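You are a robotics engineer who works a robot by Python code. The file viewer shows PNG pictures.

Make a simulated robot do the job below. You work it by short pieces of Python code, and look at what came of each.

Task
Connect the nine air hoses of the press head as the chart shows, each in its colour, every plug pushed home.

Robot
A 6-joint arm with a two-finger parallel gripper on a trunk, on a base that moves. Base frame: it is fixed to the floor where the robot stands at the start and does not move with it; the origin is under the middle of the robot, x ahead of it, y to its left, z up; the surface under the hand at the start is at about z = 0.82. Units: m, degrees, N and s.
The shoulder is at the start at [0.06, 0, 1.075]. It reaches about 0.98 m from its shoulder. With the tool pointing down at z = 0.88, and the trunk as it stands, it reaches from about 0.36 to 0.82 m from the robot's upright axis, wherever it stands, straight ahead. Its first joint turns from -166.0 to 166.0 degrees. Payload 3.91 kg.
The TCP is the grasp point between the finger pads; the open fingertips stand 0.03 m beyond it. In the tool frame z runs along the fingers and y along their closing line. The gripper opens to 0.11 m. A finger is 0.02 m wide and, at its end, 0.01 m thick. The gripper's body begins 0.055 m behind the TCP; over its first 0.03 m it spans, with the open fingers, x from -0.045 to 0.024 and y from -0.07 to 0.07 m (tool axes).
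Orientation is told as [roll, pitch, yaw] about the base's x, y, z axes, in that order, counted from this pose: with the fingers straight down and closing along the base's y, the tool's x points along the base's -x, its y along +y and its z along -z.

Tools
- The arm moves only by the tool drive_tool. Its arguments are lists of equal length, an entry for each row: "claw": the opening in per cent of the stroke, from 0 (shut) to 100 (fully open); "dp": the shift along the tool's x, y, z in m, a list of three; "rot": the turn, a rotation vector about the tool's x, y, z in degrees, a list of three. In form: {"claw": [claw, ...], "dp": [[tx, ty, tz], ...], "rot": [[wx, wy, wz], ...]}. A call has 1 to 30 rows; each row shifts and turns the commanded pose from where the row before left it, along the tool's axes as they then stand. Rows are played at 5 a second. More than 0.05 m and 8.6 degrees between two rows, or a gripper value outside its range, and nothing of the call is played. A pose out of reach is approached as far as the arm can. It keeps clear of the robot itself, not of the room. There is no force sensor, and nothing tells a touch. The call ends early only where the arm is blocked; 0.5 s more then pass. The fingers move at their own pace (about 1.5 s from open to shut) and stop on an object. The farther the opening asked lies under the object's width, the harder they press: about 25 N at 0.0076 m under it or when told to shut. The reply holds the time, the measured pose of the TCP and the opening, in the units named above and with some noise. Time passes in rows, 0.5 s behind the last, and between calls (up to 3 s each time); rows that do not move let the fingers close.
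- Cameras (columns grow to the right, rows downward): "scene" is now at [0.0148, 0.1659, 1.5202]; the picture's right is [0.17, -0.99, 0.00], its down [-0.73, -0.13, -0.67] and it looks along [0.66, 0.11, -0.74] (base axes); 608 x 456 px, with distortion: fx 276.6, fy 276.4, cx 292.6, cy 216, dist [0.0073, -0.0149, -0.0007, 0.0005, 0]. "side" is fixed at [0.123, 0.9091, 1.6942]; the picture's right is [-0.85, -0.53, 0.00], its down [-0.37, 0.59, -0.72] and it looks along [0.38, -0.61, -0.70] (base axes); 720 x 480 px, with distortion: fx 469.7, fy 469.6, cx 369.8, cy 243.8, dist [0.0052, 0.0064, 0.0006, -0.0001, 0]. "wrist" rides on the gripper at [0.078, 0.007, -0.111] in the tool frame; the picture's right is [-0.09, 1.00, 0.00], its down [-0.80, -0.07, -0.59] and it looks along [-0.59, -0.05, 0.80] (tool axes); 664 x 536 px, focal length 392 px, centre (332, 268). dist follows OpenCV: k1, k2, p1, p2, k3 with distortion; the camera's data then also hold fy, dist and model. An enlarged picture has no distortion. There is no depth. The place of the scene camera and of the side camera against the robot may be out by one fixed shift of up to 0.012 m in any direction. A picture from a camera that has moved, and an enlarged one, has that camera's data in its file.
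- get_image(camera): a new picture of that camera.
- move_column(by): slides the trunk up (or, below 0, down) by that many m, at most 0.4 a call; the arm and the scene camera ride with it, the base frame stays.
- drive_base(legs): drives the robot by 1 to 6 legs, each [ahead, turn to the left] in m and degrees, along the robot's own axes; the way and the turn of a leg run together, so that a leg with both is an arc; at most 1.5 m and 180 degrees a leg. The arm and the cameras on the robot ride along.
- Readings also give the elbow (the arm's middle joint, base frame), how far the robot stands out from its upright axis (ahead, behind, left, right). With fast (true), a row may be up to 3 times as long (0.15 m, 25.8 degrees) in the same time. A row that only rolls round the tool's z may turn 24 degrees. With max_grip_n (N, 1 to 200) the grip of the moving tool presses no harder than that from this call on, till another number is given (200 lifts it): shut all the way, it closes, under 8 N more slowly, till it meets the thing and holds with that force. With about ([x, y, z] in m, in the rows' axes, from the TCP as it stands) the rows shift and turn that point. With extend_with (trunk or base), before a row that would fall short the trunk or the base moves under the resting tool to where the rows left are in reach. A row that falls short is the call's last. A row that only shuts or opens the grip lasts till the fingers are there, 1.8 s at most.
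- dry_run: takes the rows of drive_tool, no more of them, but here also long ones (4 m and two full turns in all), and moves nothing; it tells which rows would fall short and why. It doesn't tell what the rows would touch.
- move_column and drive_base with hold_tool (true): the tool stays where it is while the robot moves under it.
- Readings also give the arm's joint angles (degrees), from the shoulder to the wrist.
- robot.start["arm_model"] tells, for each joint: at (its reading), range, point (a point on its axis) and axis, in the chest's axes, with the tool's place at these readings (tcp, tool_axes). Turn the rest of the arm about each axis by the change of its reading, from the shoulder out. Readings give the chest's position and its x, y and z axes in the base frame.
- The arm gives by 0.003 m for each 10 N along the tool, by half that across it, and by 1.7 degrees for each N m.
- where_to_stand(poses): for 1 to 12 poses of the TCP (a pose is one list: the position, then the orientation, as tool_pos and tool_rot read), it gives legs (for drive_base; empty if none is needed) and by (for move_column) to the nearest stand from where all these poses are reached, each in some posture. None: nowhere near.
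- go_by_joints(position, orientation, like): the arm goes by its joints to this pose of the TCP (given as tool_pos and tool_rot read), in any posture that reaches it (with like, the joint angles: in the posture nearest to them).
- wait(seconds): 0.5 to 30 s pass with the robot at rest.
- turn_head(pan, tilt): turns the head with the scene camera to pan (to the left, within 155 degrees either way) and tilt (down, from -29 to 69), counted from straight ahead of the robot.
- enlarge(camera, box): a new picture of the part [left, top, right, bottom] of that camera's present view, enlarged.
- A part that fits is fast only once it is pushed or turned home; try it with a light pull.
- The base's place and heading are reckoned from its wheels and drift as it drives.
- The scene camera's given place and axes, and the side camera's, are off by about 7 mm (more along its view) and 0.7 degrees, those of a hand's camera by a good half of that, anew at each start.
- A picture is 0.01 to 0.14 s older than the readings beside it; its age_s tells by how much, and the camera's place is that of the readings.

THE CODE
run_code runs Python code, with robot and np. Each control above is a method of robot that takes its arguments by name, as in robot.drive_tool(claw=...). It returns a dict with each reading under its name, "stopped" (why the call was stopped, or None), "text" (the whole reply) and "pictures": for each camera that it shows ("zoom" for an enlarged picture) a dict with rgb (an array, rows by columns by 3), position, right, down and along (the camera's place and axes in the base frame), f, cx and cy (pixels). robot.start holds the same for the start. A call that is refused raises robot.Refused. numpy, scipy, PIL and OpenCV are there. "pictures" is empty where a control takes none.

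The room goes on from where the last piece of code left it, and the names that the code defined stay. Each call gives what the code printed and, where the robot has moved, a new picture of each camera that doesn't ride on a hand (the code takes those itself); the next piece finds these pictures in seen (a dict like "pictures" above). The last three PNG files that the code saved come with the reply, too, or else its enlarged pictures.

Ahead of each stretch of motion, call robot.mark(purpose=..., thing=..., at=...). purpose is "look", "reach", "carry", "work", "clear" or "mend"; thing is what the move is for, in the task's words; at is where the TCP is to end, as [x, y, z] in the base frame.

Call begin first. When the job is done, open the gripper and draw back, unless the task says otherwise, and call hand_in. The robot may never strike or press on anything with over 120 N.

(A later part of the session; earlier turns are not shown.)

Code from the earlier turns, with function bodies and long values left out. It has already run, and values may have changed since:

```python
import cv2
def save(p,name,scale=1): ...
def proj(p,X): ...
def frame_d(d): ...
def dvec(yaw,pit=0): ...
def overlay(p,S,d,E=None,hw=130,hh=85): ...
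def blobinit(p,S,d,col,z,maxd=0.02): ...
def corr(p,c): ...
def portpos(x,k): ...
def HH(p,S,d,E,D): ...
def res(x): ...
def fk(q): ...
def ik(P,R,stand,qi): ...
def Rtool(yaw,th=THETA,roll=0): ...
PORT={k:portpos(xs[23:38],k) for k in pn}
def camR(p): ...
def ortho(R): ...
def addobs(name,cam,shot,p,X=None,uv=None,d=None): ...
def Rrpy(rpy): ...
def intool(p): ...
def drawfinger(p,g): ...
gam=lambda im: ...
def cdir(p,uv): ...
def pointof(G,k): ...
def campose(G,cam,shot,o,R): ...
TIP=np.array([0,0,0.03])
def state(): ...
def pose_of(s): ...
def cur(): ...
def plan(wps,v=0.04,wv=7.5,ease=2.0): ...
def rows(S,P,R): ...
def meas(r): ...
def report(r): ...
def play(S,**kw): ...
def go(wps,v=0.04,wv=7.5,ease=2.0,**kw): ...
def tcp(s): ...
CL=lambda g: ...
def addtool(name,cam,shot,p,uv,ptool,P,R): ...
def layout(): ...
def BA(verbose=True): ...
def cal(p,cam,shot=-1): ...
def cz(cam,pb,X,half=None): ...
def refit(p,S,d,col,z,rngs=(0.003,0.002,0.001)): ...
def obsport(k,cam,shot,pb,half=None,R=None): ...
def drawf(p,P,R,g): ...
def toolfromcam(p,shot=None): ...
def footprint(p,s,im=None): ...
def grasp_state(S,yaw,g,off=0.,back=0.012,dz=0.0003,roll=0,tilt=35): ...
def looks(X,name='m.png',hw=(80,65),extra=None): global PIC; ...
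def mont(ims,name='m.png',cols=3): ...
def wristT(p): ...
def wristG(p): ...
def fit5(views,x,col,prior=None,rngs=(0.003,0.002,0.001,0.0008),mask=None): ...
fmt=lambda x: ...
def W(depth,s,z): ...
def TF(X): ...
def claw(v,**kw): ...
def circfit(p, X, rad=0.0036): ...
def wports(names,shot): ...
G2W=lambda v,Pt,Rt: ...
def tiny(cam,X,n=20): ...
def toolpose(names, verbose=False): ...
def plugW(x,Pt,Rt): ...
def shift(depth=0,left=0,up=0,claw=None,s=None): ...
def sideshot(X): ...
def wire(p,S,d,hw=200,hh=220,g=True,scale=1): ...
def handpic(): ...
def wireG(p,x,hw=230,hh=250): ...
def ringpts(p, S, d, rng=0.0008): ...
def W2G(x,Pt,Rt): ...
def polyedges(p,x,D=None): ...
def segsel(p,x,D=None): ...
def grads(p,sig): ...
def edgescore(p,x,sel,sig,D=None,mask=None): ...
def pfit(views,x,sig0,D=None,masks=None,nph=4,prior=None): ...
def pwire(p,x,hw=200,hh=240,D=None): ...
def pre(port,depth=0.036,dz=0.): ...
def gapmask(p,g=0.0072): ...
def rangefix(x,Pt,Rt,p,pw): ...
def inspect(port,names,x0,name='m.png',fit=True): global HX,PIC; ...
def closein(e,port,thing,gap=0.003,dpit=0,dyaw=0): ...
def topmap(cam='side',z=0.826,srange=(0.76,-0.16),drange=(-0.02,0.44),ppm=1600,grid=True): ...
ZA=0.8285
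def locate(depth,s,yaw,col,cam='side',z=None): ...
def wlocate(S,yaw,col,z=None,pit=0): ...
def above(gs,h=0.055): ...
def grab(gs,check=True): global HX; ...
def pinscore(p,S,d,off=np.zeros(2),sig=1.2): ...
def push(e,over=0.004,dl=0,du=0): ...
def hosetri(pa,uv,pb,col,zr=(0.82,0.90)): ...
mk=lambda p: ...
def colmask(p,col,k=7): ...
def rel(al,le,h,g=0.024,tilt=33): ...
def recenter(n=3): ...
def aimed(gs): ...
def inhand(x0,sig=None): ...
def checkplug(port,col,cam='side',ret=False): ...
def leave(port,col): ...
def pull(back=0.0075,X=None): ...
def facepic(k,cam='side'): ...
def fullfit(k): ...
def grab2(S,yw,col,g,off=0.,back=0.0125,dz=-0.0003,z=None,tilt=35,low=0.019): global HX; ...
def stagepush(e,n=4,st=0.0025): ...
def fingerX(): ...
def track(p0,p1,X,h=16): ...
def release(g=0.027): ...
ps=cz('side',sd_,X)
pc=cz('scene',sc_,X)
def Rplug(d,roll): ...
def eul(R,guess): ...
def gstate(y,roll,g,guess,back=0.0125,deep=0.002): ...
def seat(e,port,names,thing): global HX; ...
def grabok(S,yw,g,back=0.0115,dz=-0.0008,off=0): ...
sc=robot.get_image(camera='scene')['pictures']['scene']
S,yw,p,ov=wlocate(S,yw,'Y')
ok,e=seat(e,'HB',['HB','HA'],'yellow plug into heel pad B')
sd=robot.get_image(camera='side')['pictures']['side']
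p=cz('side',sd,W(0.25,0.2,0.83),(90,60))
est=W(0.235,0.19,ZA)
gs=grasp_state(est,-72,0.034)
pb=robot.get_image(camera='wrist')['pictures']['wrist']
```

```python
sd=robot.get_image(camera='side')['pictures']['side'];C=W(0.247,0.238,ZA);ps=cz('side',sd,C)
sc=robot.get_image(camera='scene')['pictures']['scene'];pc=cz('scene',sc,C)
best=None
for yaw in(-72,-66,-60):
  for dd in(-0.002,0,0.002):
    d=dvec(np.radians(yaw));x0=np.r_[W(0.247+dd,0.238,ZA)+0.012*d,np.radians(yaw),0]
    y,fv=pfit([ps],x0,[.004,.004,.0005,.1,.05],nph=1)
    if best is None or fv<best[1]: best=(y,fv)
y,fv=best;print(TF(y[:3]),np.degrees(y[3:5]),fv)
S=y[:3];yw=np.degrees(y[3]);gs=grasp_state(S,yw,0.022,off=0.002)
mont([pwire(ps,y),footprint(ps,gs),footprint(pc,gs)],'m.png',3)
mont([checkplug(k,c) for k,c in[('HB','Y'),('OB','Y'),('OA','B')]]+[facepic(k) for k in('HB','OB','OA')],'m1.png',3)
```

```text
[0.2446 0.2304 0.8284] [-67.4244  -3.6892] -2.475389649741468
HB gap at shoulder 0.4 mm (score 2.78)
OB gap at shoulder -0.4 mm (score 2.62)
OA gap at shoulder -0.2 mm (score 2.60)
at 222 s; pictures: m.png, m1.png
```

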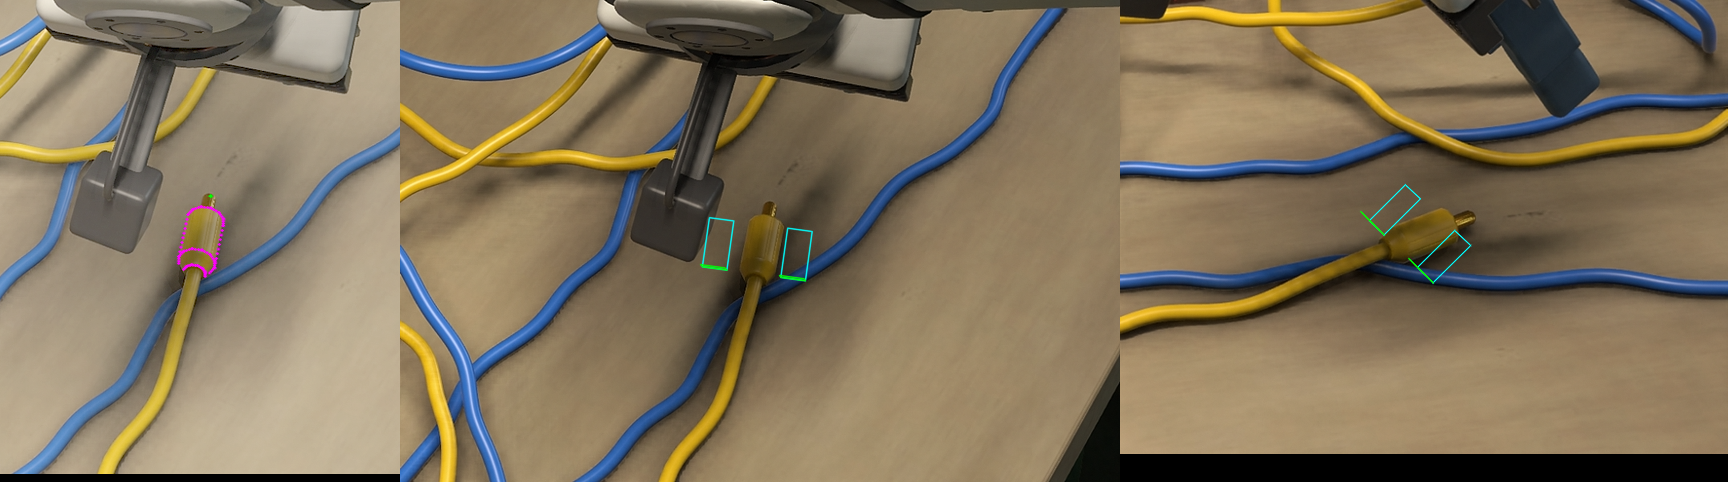

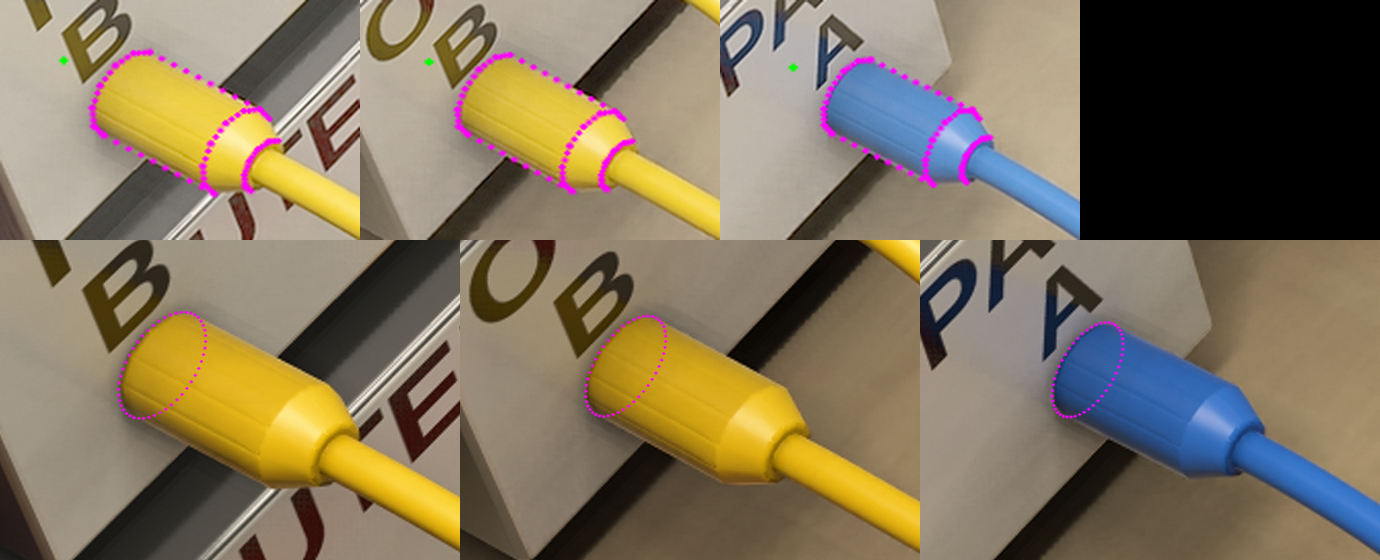

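```python
gs=grasp_state(S,yw,0.024,off=0.001,back=0.007)
go([above(gs,0.04)],v=0.03,ease=1.5)
pb=robot.get_image(camera='wrist')['pictures']['wrist'];d=dvec(np.radians(yw))
p=cz('wrist',pb,S-0.012*d,(80,65))
sd=robot.get_image(camera='side')['pictures']['side'];sc=robot.get_image(camera='scene')['pictures']['scene'];pc=cz('scene',sc,S)
y1,fv=pfit([p],y,[.004,.004,.0008,.1,.1],nph=2);print(TF(y1[:3]),np.degrees(y1[3:5]),fv)
y2,fv=pfit([p,ps],y1,[.004,.004,.003,.1,.1],nph=2);print(TF(y2[:3]),np.degrees(y2[3:5]),fv)
p2=cz('wrist',pb,S-0.012*d,(130,105))
g1=grasp_state(y2[:3],np.degrees(y2[3]),0.024,off=0.001,back=0.0115)
mont([footprint(p2,g1),pwire(p,y2),pwire(ps,y2)],'m.png',3)
Pt,Rt=toolfromcam(pb);print('hand-cmd',np.round((Pt+Rt@TIP-state())*1000,1))
```

```text
t 223.8 tip [0.4873 0.2682 0.8703] err mm [ 0.7 -0.3  1.5] deg [-0.21 -0.27  0.04] grip 0.0236 q [-15, -1, 0, 117, -39, 65, 101]  
[0.243  0.2293 0.8277] [-67.0135  -2.5938] -2.2044675921674086
[0.2429 0.2288 0.8269] [-67.1184  -3.1145] -4.153626283821921
hand-cmd [ 2.  -0.4  2.1]
at 224 s; pictures: scene, side, m.png
```

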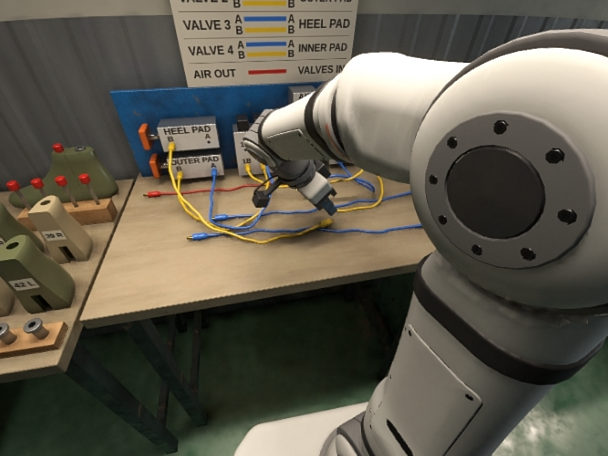

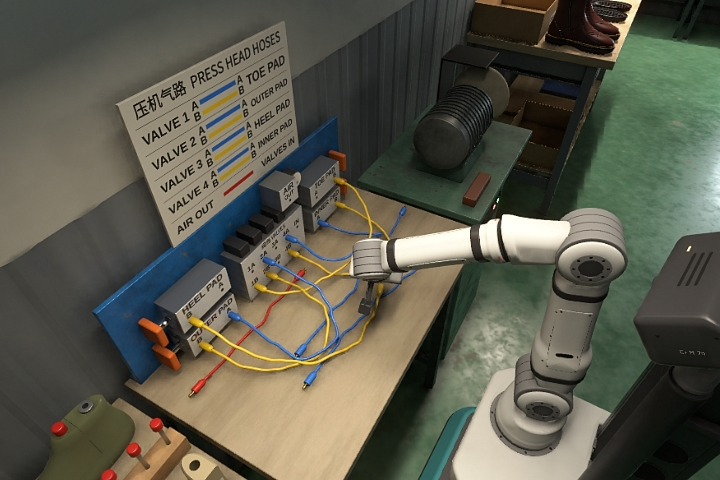

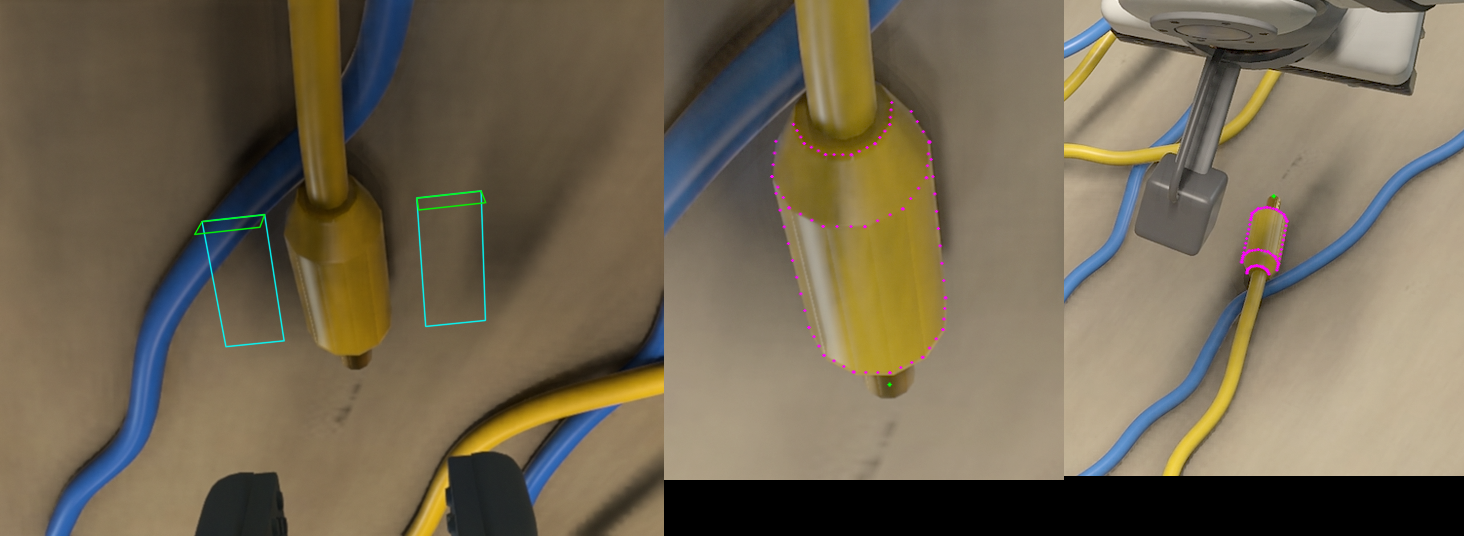

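```python
yy=y1.copy();yy[4]=np.radians(-2.5);yy[2]=0.8282
S=yy[:3];yw=np.degrees(yy[3]);d=dvec(yy[3])
g0=grasp_state(S,yw,0.024,off=0.0015,back=0.004,tilt=32.5)
go([above(g0,0.02)],v=0.018,ease=1.5)
pb=robot.get_image(camera='wrist')['pictures']['wrist'];p=cz('wrist',pb,S-0.012*d,(80,65))
y3,fv=pfit([p],yy,[.004,.004,.0005,.1,.02],nph=2);y4,fv4=pfit([p],y3,[.01,.01,.01,.1,.3],nph=2)
print(TF(y3[:3]),np.degrees(y3[3:5]),fv,'free',TF(y4[:3]),np.degrees(y4[3:5]),fv4)
Pt,Rt=toolfromcam(pb);hc=Pt+Rt@TIP-state();print('hand-cmd',np.round(hc*1000,1))
g0=grasp_state(y3[:3],np.degrees(y3[3]),0.024,off=0.0015,back=0.003,tilt=32.5)
save(footprint(cz('wrist',pb,S-0.012*d,(130,105)),g0),'m.png')
```

```text
t 224.7 tip [0.4924 0.2641 0.8501] err mm [ 2.7 -0.9  1.6] deg [-0.   -0.   -0.49] grip 0.0236 q [-13, 1, 0, 118, -37, 62, 100]  
[0.2435 0.2295 0.8277] [-66.9617  -3.3079] -2.218190415232591 free [0.2435 0.2294 0.8277] [-66.9716  -3.2841] -2.233639663254714
hand-cmd [ 2.6 -1.1  2.7]
at 225 s; pictures: scene, side, m.png
```

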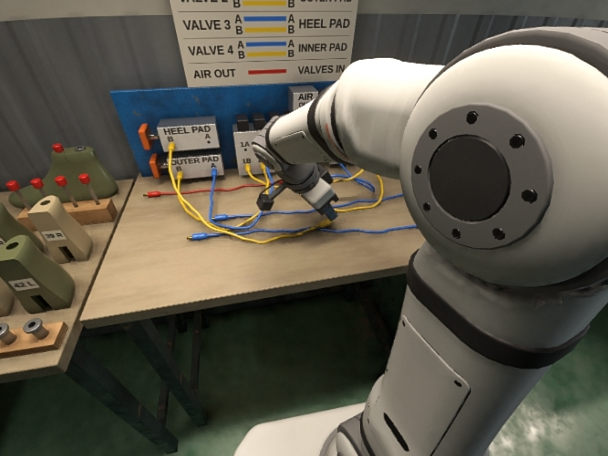

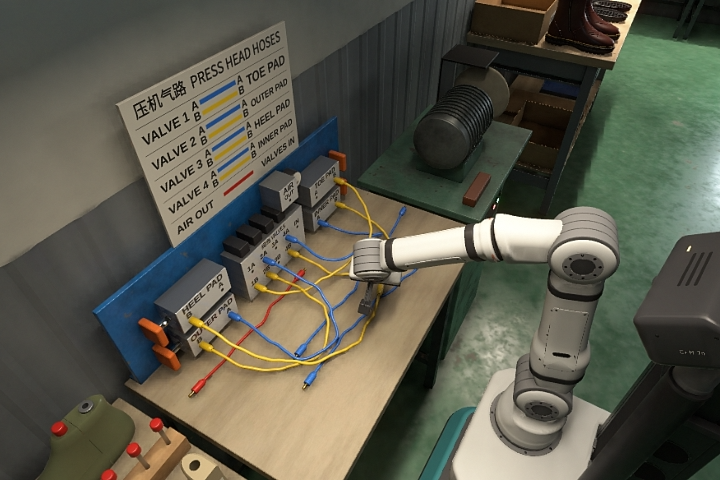

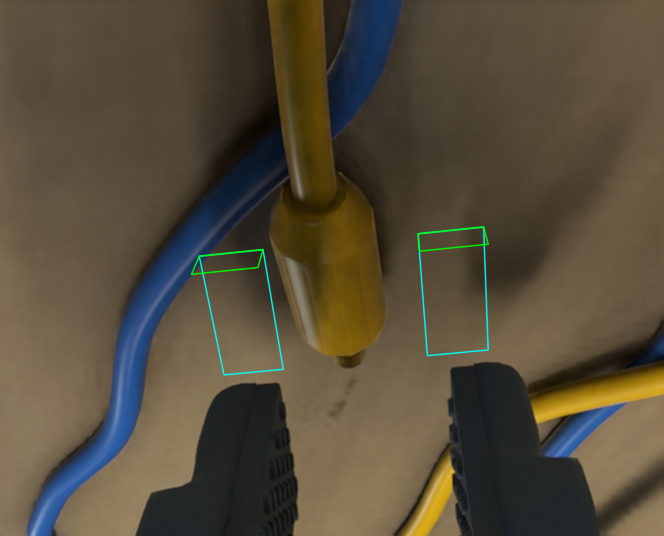

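```python
S=y3[:3];yw=np.degrees(y3[3])
g0=grasp_state(S,yw,0.024,off=0.001,back=0.003,tilt=32.5,dz=0.0003);g1=grasp_state(S,yw,0.024,off=0.001,back=0.0122,tilt=32.5,dz=0.0003)
for g_ in(g0,g1): g_[:2]-=hc[:2]*0.85;g_[2]-=0.0018
play([above(g0,0.014),above(g0,0.006),above(g0,0.001),(g0*2+g1)/3,(g0+2*g1)/3,g1]);claw(0)
HX,pw=inhand(np.array([0.012,0,0.0005,0,0]));save(np.array(pwire(pw,HX,230,250)),'m0.png')
```

```text
t 226.2 tip [0.485  0.2722 0.8284] err mm [ 1.7 -1.   2.1] deg [-0.4  -0.08 -0.39] grip 0.0237 q [-14, 2, 0, 120, -38, 60, 104]  
t 227.0 tip [0.4847 0.2729 0.8268] err mm [ 1.4 -0.5  0.6] deg [-0.12  0.04 -0.19] grip 0.0138 q [-14, 2, 0, 121, -38, 60, 104]  
in hand [11.6  0.  -1.8  0.3  0.2] -0.82
at 227 s; pictures: scene, side, m0.png
```

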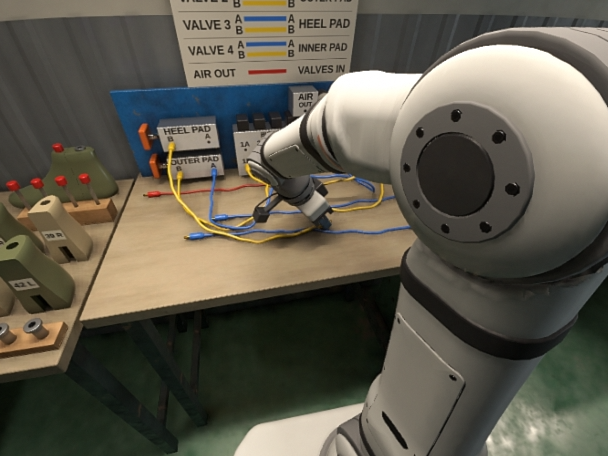

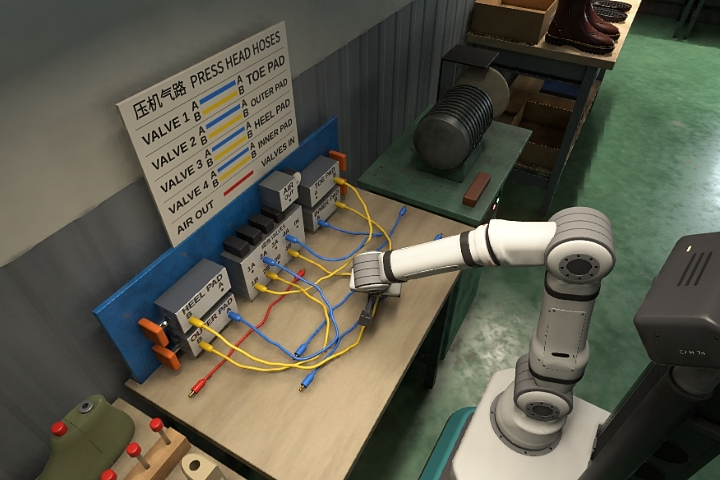

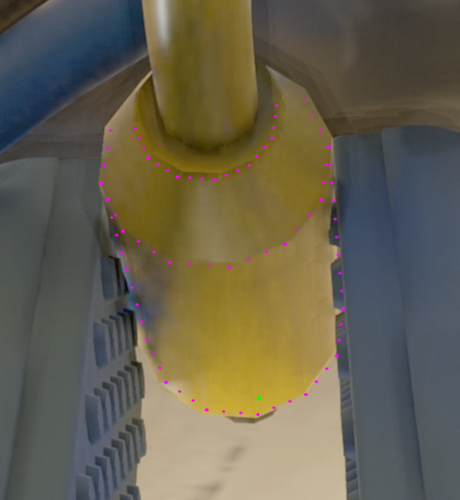

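```python
pw=handpic();m=gapmask(pw);R_=[]
for bx in(0.008,0.010,0.012,0.014):
    for dz in(-0.002,-0.0005,0.001):
        z,fv=pfit([pw],np.array([bx,0.00015,dz,0.007,0,0]),[.003,.0004,.003,.02,.15],masks=[m],nph=2);R_.append((fv,z))
R_.sort(key=lambda t:t[0])
for fv,z in R_[:6]: print(round(fv,2),fmt(z))
mont([pwire(pw,z,230,250) for fv,z in R_[:3]],'m.png')
```

```text
-0.95 [17.1 -0.8 -3.7 -1.5  2.3]
-0.94 [ 6.9 -0.1  0.4 -0.7 -0.1]
-0.93 [ 9.  -0.2 -0.4 -0.8  0.6]
-0.92 [15.8 -0.6 -3.2 -1.   1.6]
-0.91 [13.6 -0.4 -2.3 -0.2  1.2]
-0.89 [11.3 -0.2 -1.4  0.1  0.9]
at 227 s; pictures: m.png
```

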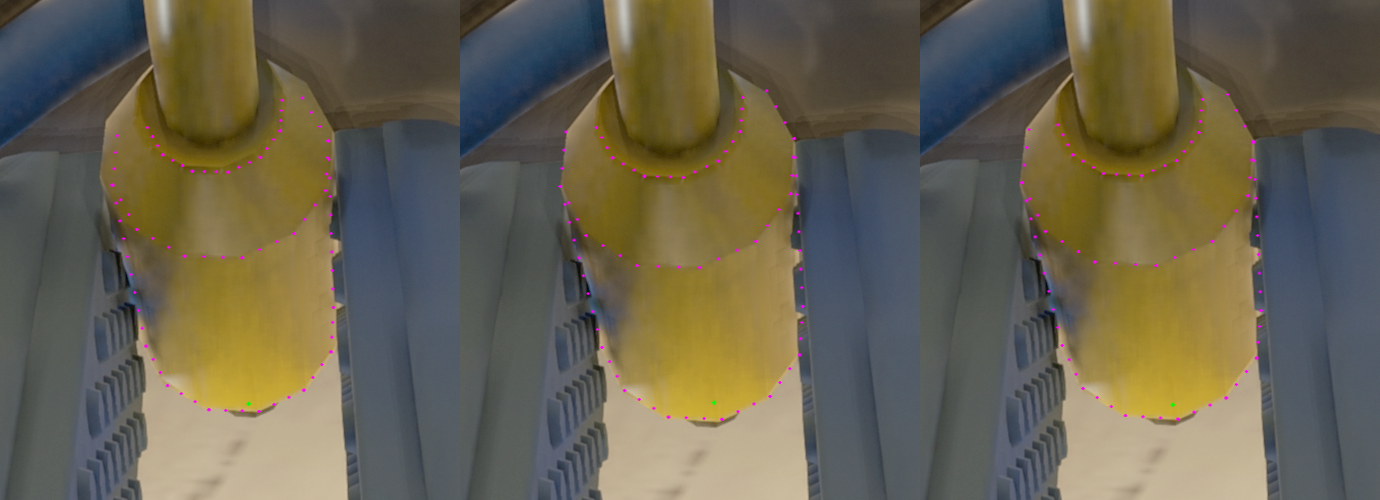

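```python
R_=[]
for bx in(0.006,0.008,0.010,0.012):
    dz=0.0004-(bx-0.0069)*0.4
    z,fv=pfit([pw],np.array([bx,0.0,dz,0.0,0,0]),[.003,.0004,.003,.02,.15],nph=4);R_.append((fv,z))
R_.sort(key=lambda t:t[0])
for fv,z in R_[:6]: print(round(fv,2),fmt(z))
pb=robot.get_image(camera='wrist')['pictures']['wrist'];Pt,Rt=toolfromcam(pb)
sc=robot.get_image(camera='scene')['pictures']['scene'];pc=cz('scene',sc,Pt+Rt@TIP,(25,19))
ims=[]
for fv,z in R_[:2]:
    S_,d_=plugW(z,Pt,Rt);im=gam(pc['rgb'])
    for X in [S_,S_+0.013*d_,S_-0.024*d_]:
        cv2.circle(im,tuple(int(v) for v in proj(pc,X)),3,(255,0,255),-1)
    g=0.0138
    for sy in(-1,1):
        q=proj(pc,Pt+np.array([[0.01,sy*(g/2+.01),0.0],[0.01,sy*(g/2+.01),0.03],[-0.01,sy*(g/2+.01),0.03],[-0.01,sy*(g/2+.01),0.0]])@Rt.T)
        cv2.polylines(im,[np.round(q*16).astype(np.int32)],False,(0,255,255),1,cv2.LINE_AA,4)
    ims.append(im)
mont([pwire(pw,R_[0][1],230,250)]+ims,'m.png')
```

```text
-2.27 [ 6.8 -0.   0.5 -0.6 -0. ]
-2.27 [ 6.8 -0.   0.5 -0.6 -0. ]
-2.17 [ 8.  -0.4 -0.1 -1.3  0.1]
-2.15 [ 8.  -0.4 -0.1 -1.3  0.1]
at 227 s; pictures: m.png
```

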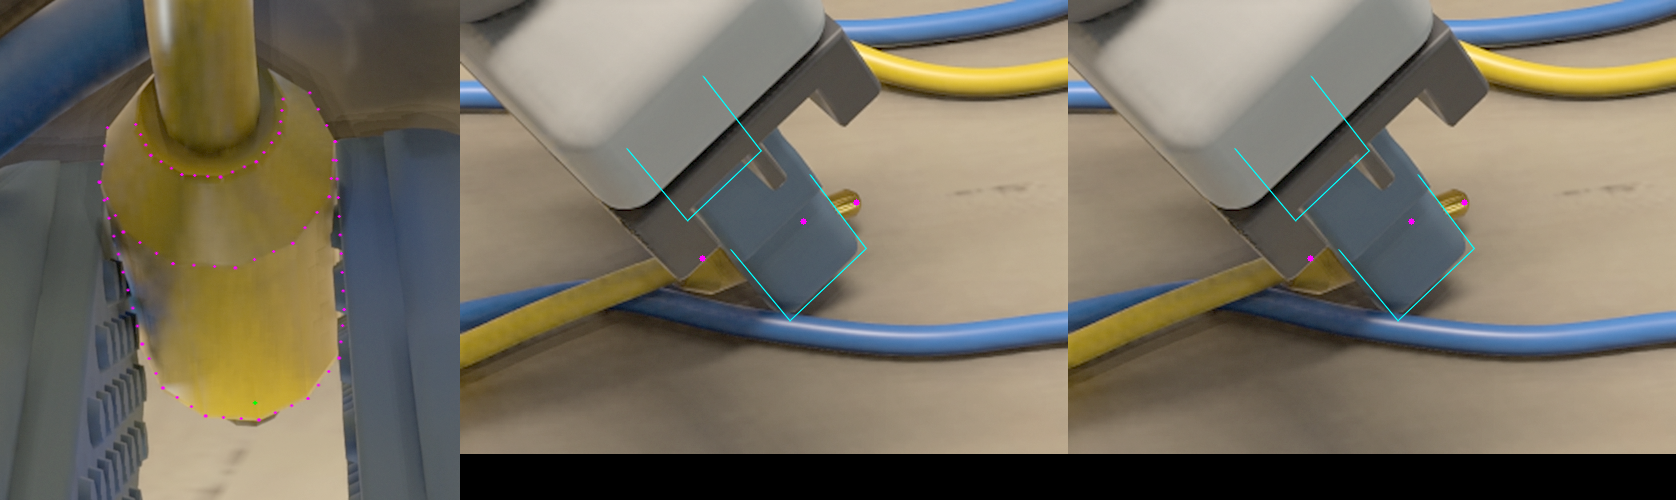

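```python
HX=R_[0][1].copy()
P='3B';t=TF(PORT[P])
robot.mark(purpose='carry',thing='yellow hose, plug for valve 3B',at=tcp(np.array(pre(P,0.031))))
c=cur()
go([above(c,0.04),[*W(0.22,0.255,0.93),-48,35,0,0],[*W(0.135,0.295,0.96),-14,35,0,0],pre(P,0.062,0.062),pre(P,0.042,0.022),pre(P,0.031,0.0)],v=0.032,ease=2.5)
pw=handpic();z,fv=pfit([pw],HX,[.003,.0004,.003,.02,.15],nph=4);print(fmt(z),fv)
if fv<-1.5: HX=z
Pt,Rt,e,pw=inspect(P,['3B','3A','1A','IN'],HX,fit=False)
save(topmap(),'top.png')
```

```text
t 230.9 tip [0.6979 0.3549 0.8584] err mm [ 1.5  1.1 -0.2] deg [-0.17  0.09 -0.24] grip 0.0138 q [-6, 16, 0, 98, -4, 32, 6]  
[ 6.2 -0.   0.7 -0.8 -0. ] -2.3501412190577877
ports ['3B'] shift [0.01 0.26 0.02] cost 0.1
pin tip depth,left,up mm [ 8.6 -0.7  1.3] shoulder [21.6 -0.5  1.3] yaw,pitch [-1.1 -0.1] hand-cmd [-3.1 -0.4  0.6]
at 231 s; pictures: scene, side, m.png, top.png
```

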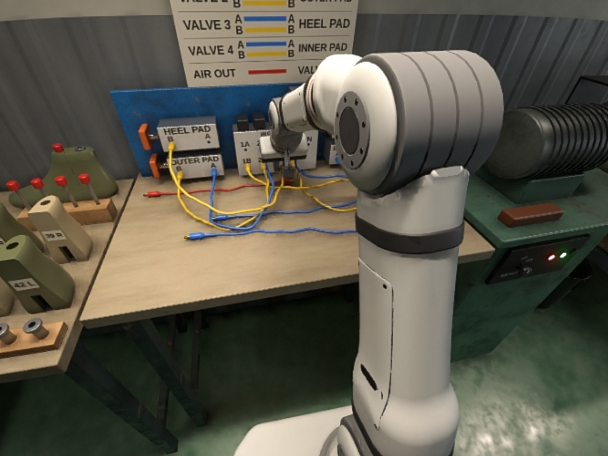

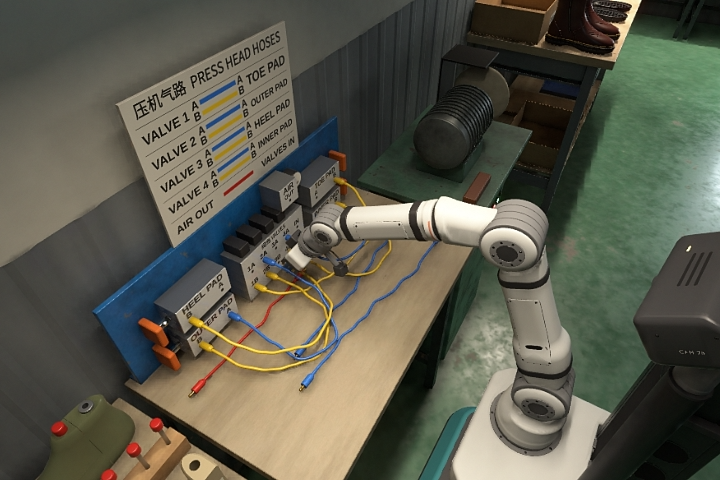

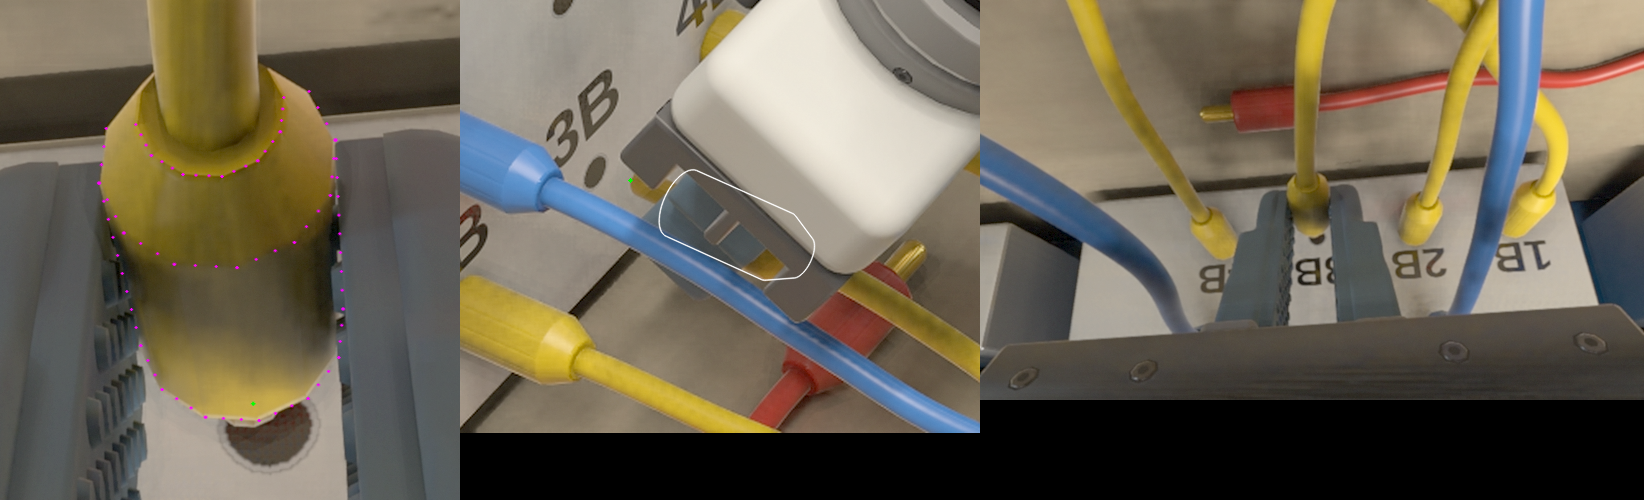

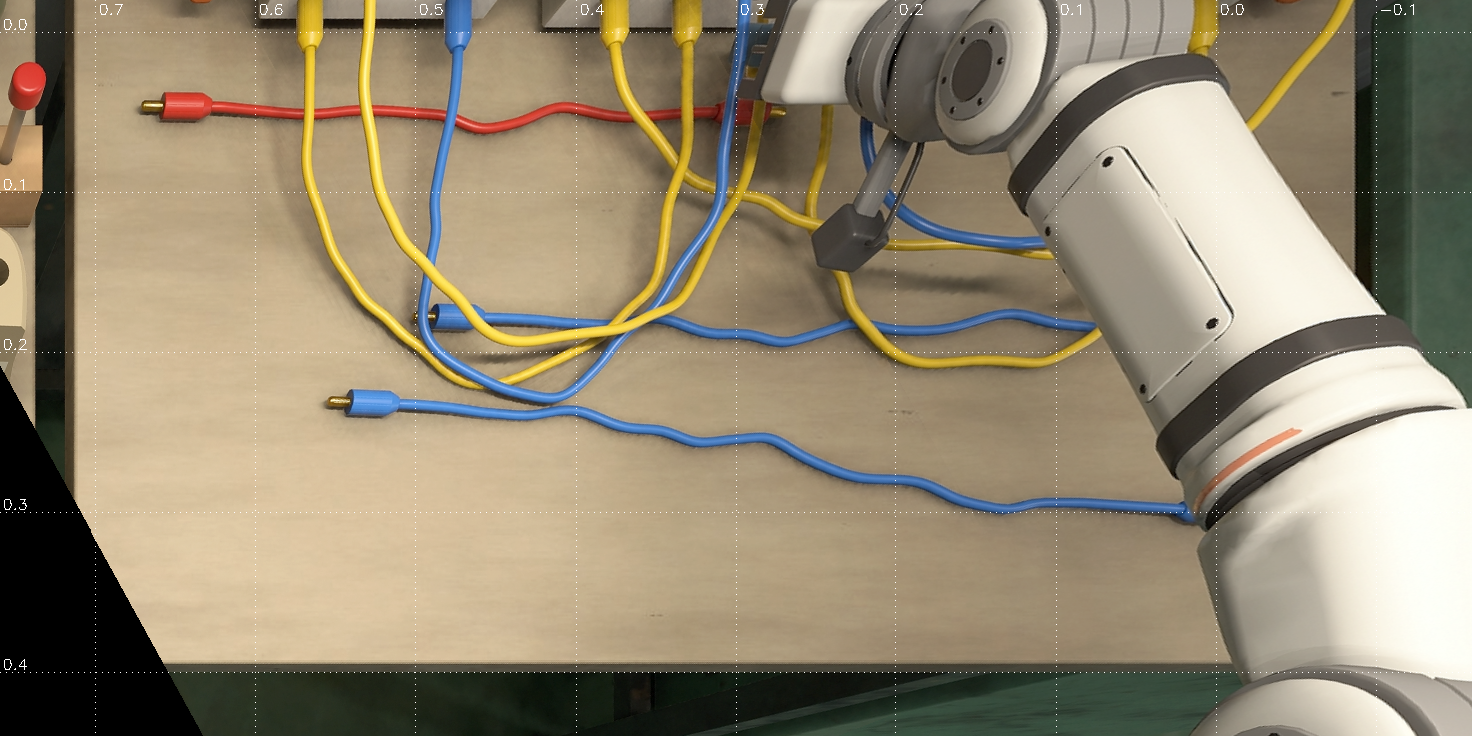

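```python
closein(e,'3B','yellow plug into valve 3B',gap=0.004)
Pt,Rt,e,pw=inspect('3B',['3B'],HX,name='m1.png',fit=False)
assert max(abs(e[1]),abs(e[2]))<0.0016 and 0.001<e[0]<0.008
push(e,over=0.0015)
pw=handpic();z,fv=pfit([pw],HX,[.003,.0004,.003,.02,.15],nph=4);print(fmt(z),fv)
Pt,Rt,e,pw=inspect('3B',['3A','IN'],HX,name='m2.png',fit=False)
```

```text
t 231.6 tip [0.7017 0.3545 0.8567] err mm [ 0.7 -0.3 -0.6] deg [-0.17  0.09 -0.34] grip 0.0138 q [-6, 16, 0, 97, -4, 32, 7]  
ports ['3B'] shift [-0.18  0.52 -0.5 ] cost 0.8
pin tip depth,left,up mm [ 4.9  0.  -0.3] shoulder [17.9  0.3 -0.3] yaw,pitch [-1.1 -0.2] hand-cmd [-2.3 -0.4  0.3]
t 233.3 tip [0.7165 0.3555 0.8581] err mm [-3.4 -0.6  0.8] deg [-0.15  1.09 -0.08] grip 0.0138 q [-5, 19, 0, 94, -4, 34, 6]  
[ 6.7 -0.1  0.4 -0.7 -0.4] -2.4420120651991937
ports [] shift [0. 0. 0.] cost 0.0
pin tip depth,left,up mm [-8.9  0.8 -1.4] shoulder [ 4.1  1.  -1.2] yaw,pitch [-0.9 -1.1] hand-cmd [ 3.3  0.3 -0.8]
at 233 s; pictures: scene, side, m1.png, m2.png
```

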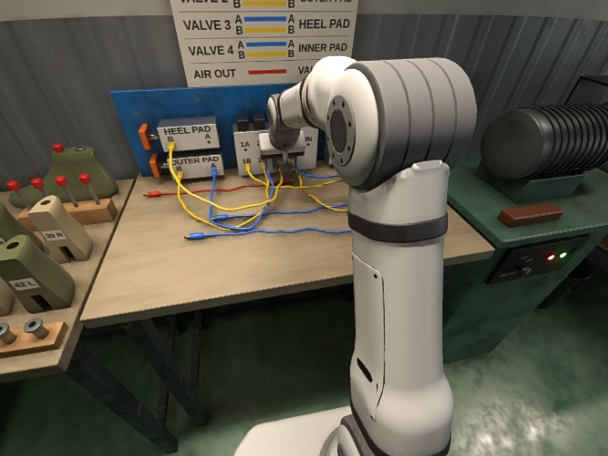

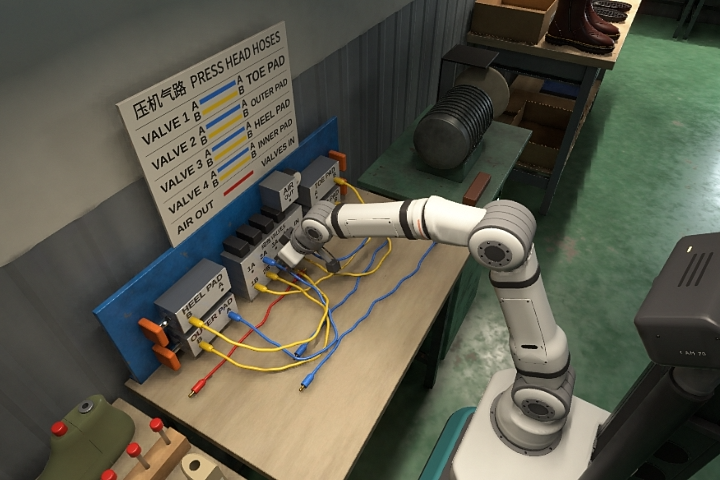

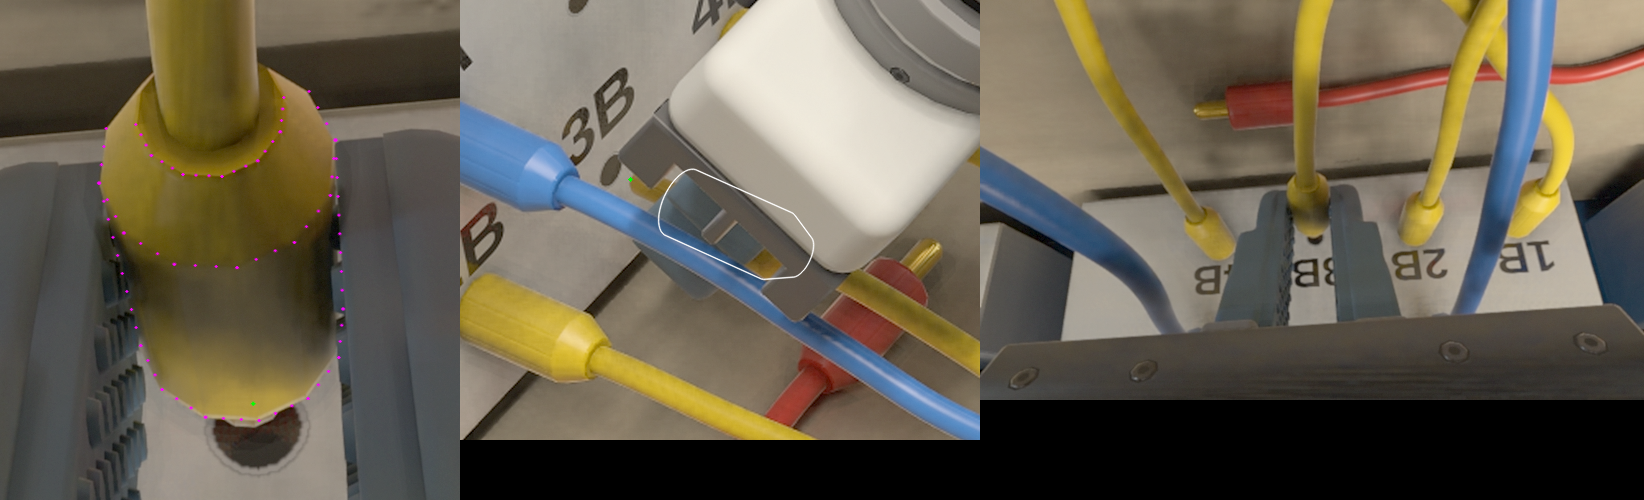

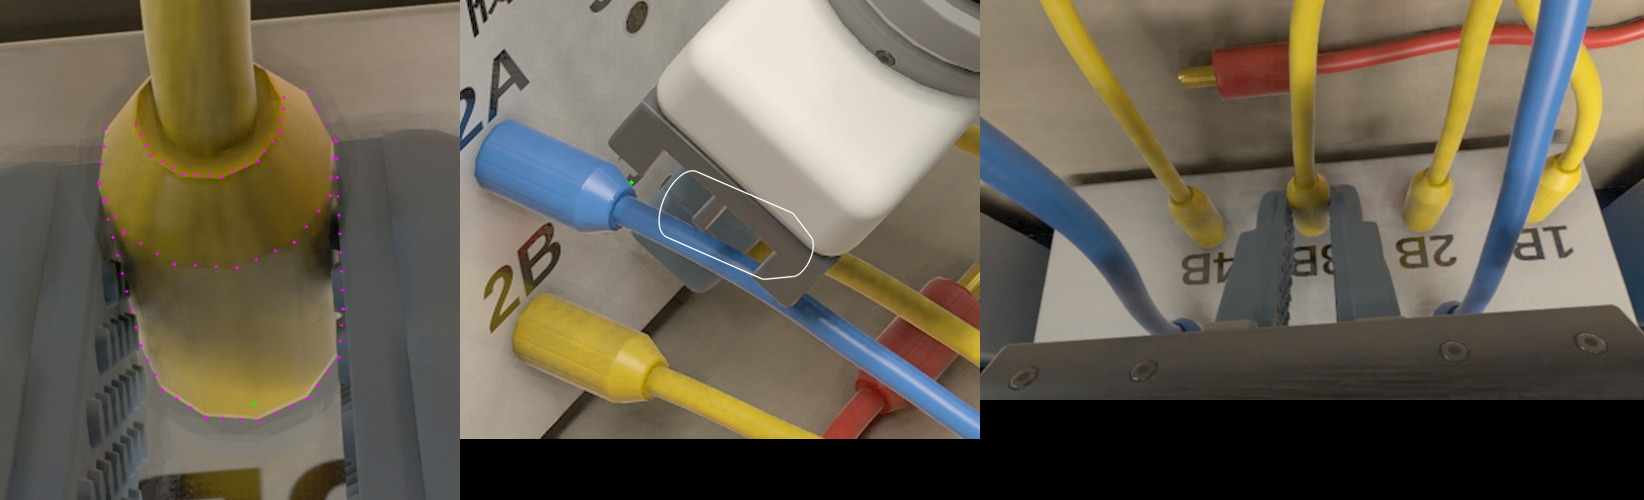

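```python
c=cur();print(TF(c[:3])-TF(PORT['3B']))
robot.mark(purpose='mend',thing='shift grip on yellow plug in valve 3B',at=tcp(shift(0.008)))
o_=CL(0.021)
play([shift(-0.0015),shift(-0.0015),shift(0.002),shift(0.002,claw=o_),shift(0.002,claw=o_),shift(0.005,claw=o_),shift(0.008,claw=o_)])
claw(0)
pw=handpic();z,fv=pfit([pw],np.array([0.012,0,0.0005,0,0,0]),[.003,.0004,.003,.02,.15],nph=4);print(fmt(z),fv)
HX=z
Pt,Rt,e,pw=inspect('3B',['3A','IN'],HX,name='m2.png',fit=False)
```

```text
[ 0.007   0.0007 -0.0009]
t 235.8 tip [0.713  0.3539 0.8587] err mm [ 0.6 -1.6  1.1] deg [-0.33 -0.02 -0.05] grip 0.0208 q [-5, 18, 0, 95, -4, 32, 6]  
t 236.6 tip [0.7129 0.3543 0.8586] err mm [ 0.5 -1.3  0.9] deg [-0.24 -0.12 -0.1 ] grip 0.0135 q [-5, 18, 0, 95, -4, 32, 6]  
[11.9  0.2 -1.5  0.8 -0.5] -2.311908637668912
ports [] shift [0. 0. 0.] cost 0.0
pin tip depth,left,up mm [-10.7  -0.2  -1. ] shoulder [ 2.3 -0.3 -1. ] yaw,pitch [ 0.8 -0.3] hand-cmd [-0.9 -1.2  1.4]
at 237 s; pictures: scene, side, m2.png
```

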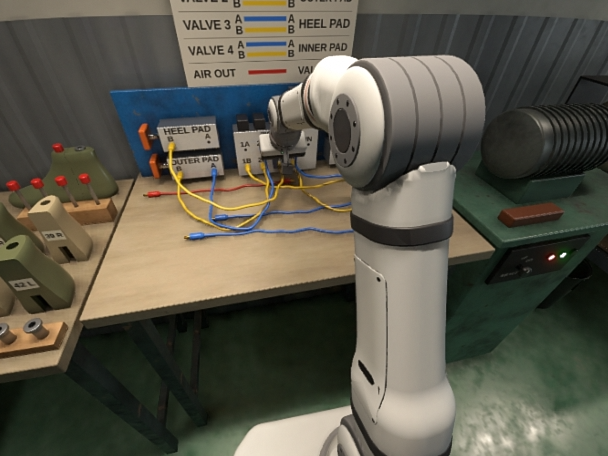

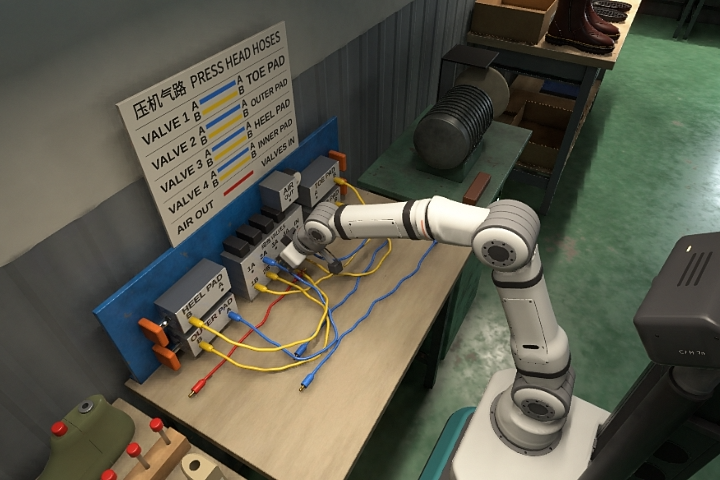

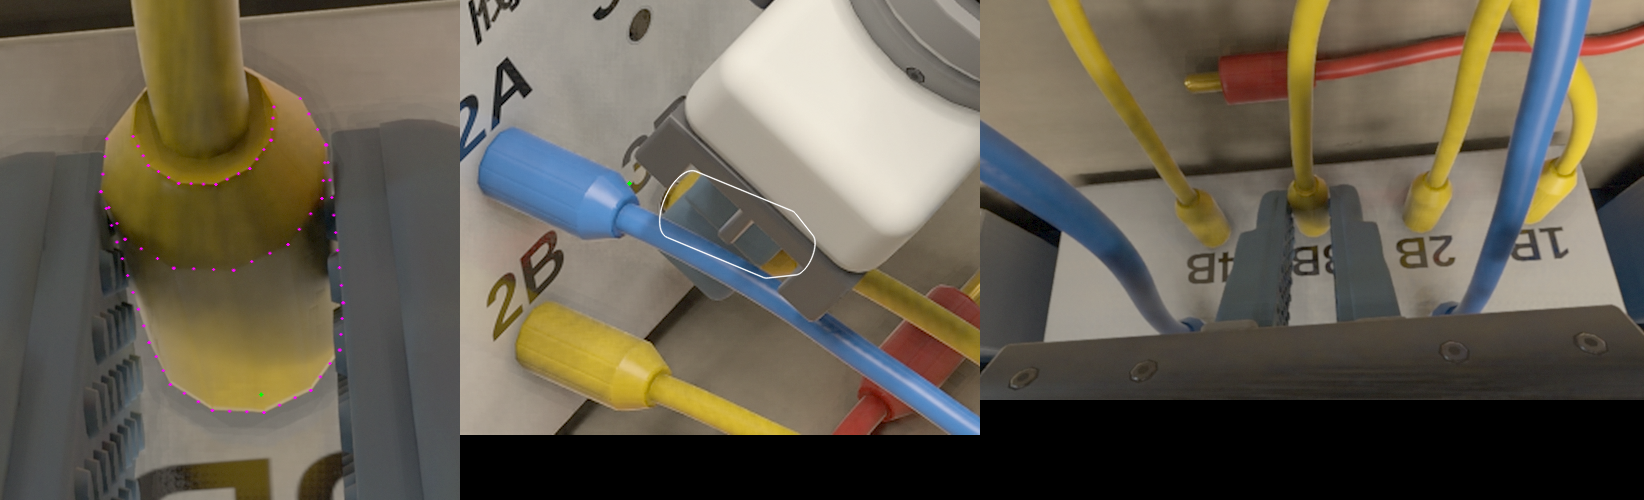

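```python
robot.mark(purpose='work',thing='yellow plug into valve 3B',at=tcp(shift(-0.0023)))
play([shift(-0.003),shift(-0.006),shift(-0.0092),shift(-0.0092)])
pw=handpic();z,fv=pfit([pw],HX,[.003,.0004,.003,.02,.15],nph=4);print(fmt(z),fv);HX=z
Pt,Rt,e,pw=inspect('3B',['3A','IN'],HX,name='m2.png',fit=False)
if e[0]<-0.012:
    s=shift(0.006);play([(cur()+s)/2,s])
S,yw,p,f=locate(0.233,0.53,91,'B')
```

```text
t 237.5 tip [0.7175 0.3553 0.8587] err mm [-3.9 -0.8  1.2] deg [-0.36  0.48 -0.15] grip 0.0135 q [-5, 19, 0, 94, -4, 33, 6]  
[11.2  0.2 -1.2  0.7 -0.7] -2.3527831150257046
ports [] shift [0. 0. 0.] cost 0.0
pin tip depth,left,up mm [-14.1   0.6  -0.2] shoulder [-1.1  0.4  0.1] yaw,pitch [ 0.6 -1.2] hand-cmd [ 4.2 -0.4  2.3]
t 238.2 tip [0.7175 0.3552 0.8584] err mm [ 1.8 -0.6  0.7] deg [-0.23 -0.22  0.  ] grip 0.0134 q [-5, 18, 0, 95, -4, 32, 6]  
located [0.2318 0.5439 0.8285] 91.3
at 238 s; pictures: scene, side, m2.png
```

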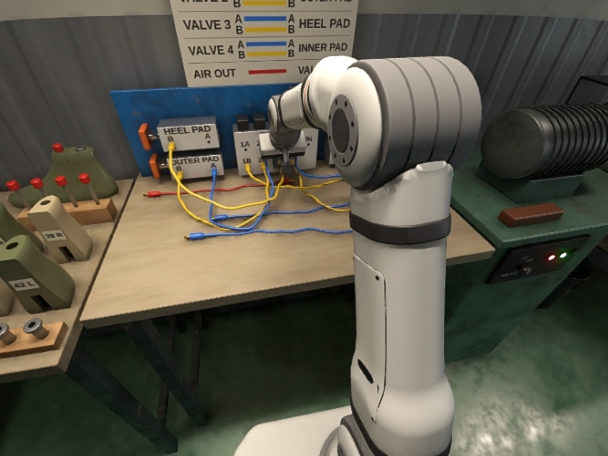

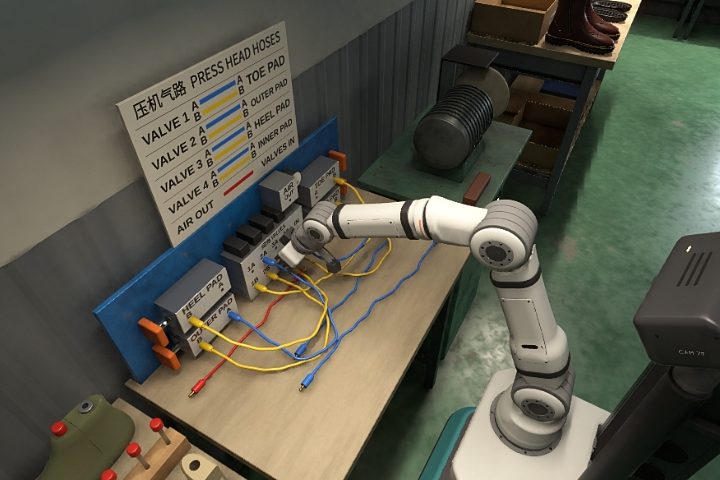

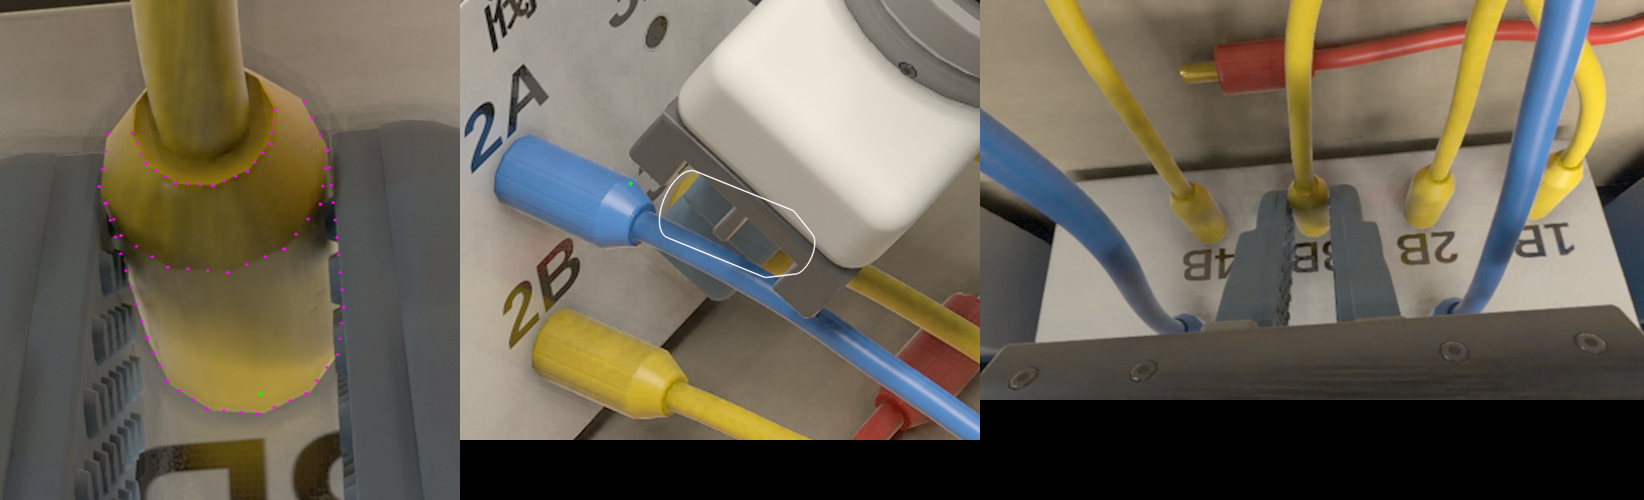

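```python
gs=grasp_state(S,yw,0.03)
leave('valve 3B','yellow')
robot.mark(purpose='reach',thing='blue hose, plug for heel pad A',at=tcp(gs))
go([shift(0.012,0,0.025),shift(0.045,0.0,0.08),[*W(0.13,0.37,0.98),32,35,0,CL(0.03)],[*W(0.225,0.50,0.925),80,35,0,CL(0.03)],above(gs,0.04)],v=0.042,ease=2.5)
S,yw,p,ov=wlocate(S,yw,'B');gs=grasp_state(S,yw,0.03)
mont([footprint(p,gs),ov,checkplug('3B','Y')],'m.png')
```

```text
t 239.3 tip [0.7175 0.353  0.8584] err mm [ 2.  -2.7  0.8] deg [-0.09  0.09 -0.38] grip 0.0265 q [-5, 18, 0, 95, -4, 32, 6]  
t 243.2 tip [0.4847 0.5619 0.8681] err mm [ 3.  -1.5 -0.7] deg [-0.1  -0.08 -0.04] grip 0.0295 q [-17, 8, 0, 107, 39, 60, -91]  
wrist: moved by [ 1.8 -1.4 -0.1] yaw 92.3 -1.72 | free fit z 0.8265 pitch 0.2 -2.1
hand-cmd [ 5.8 -0.1 -0.4]
3B gap at shoulder 0.0 mm (score 2.35)
at 243 s; pictures: scene, side, m.png
```

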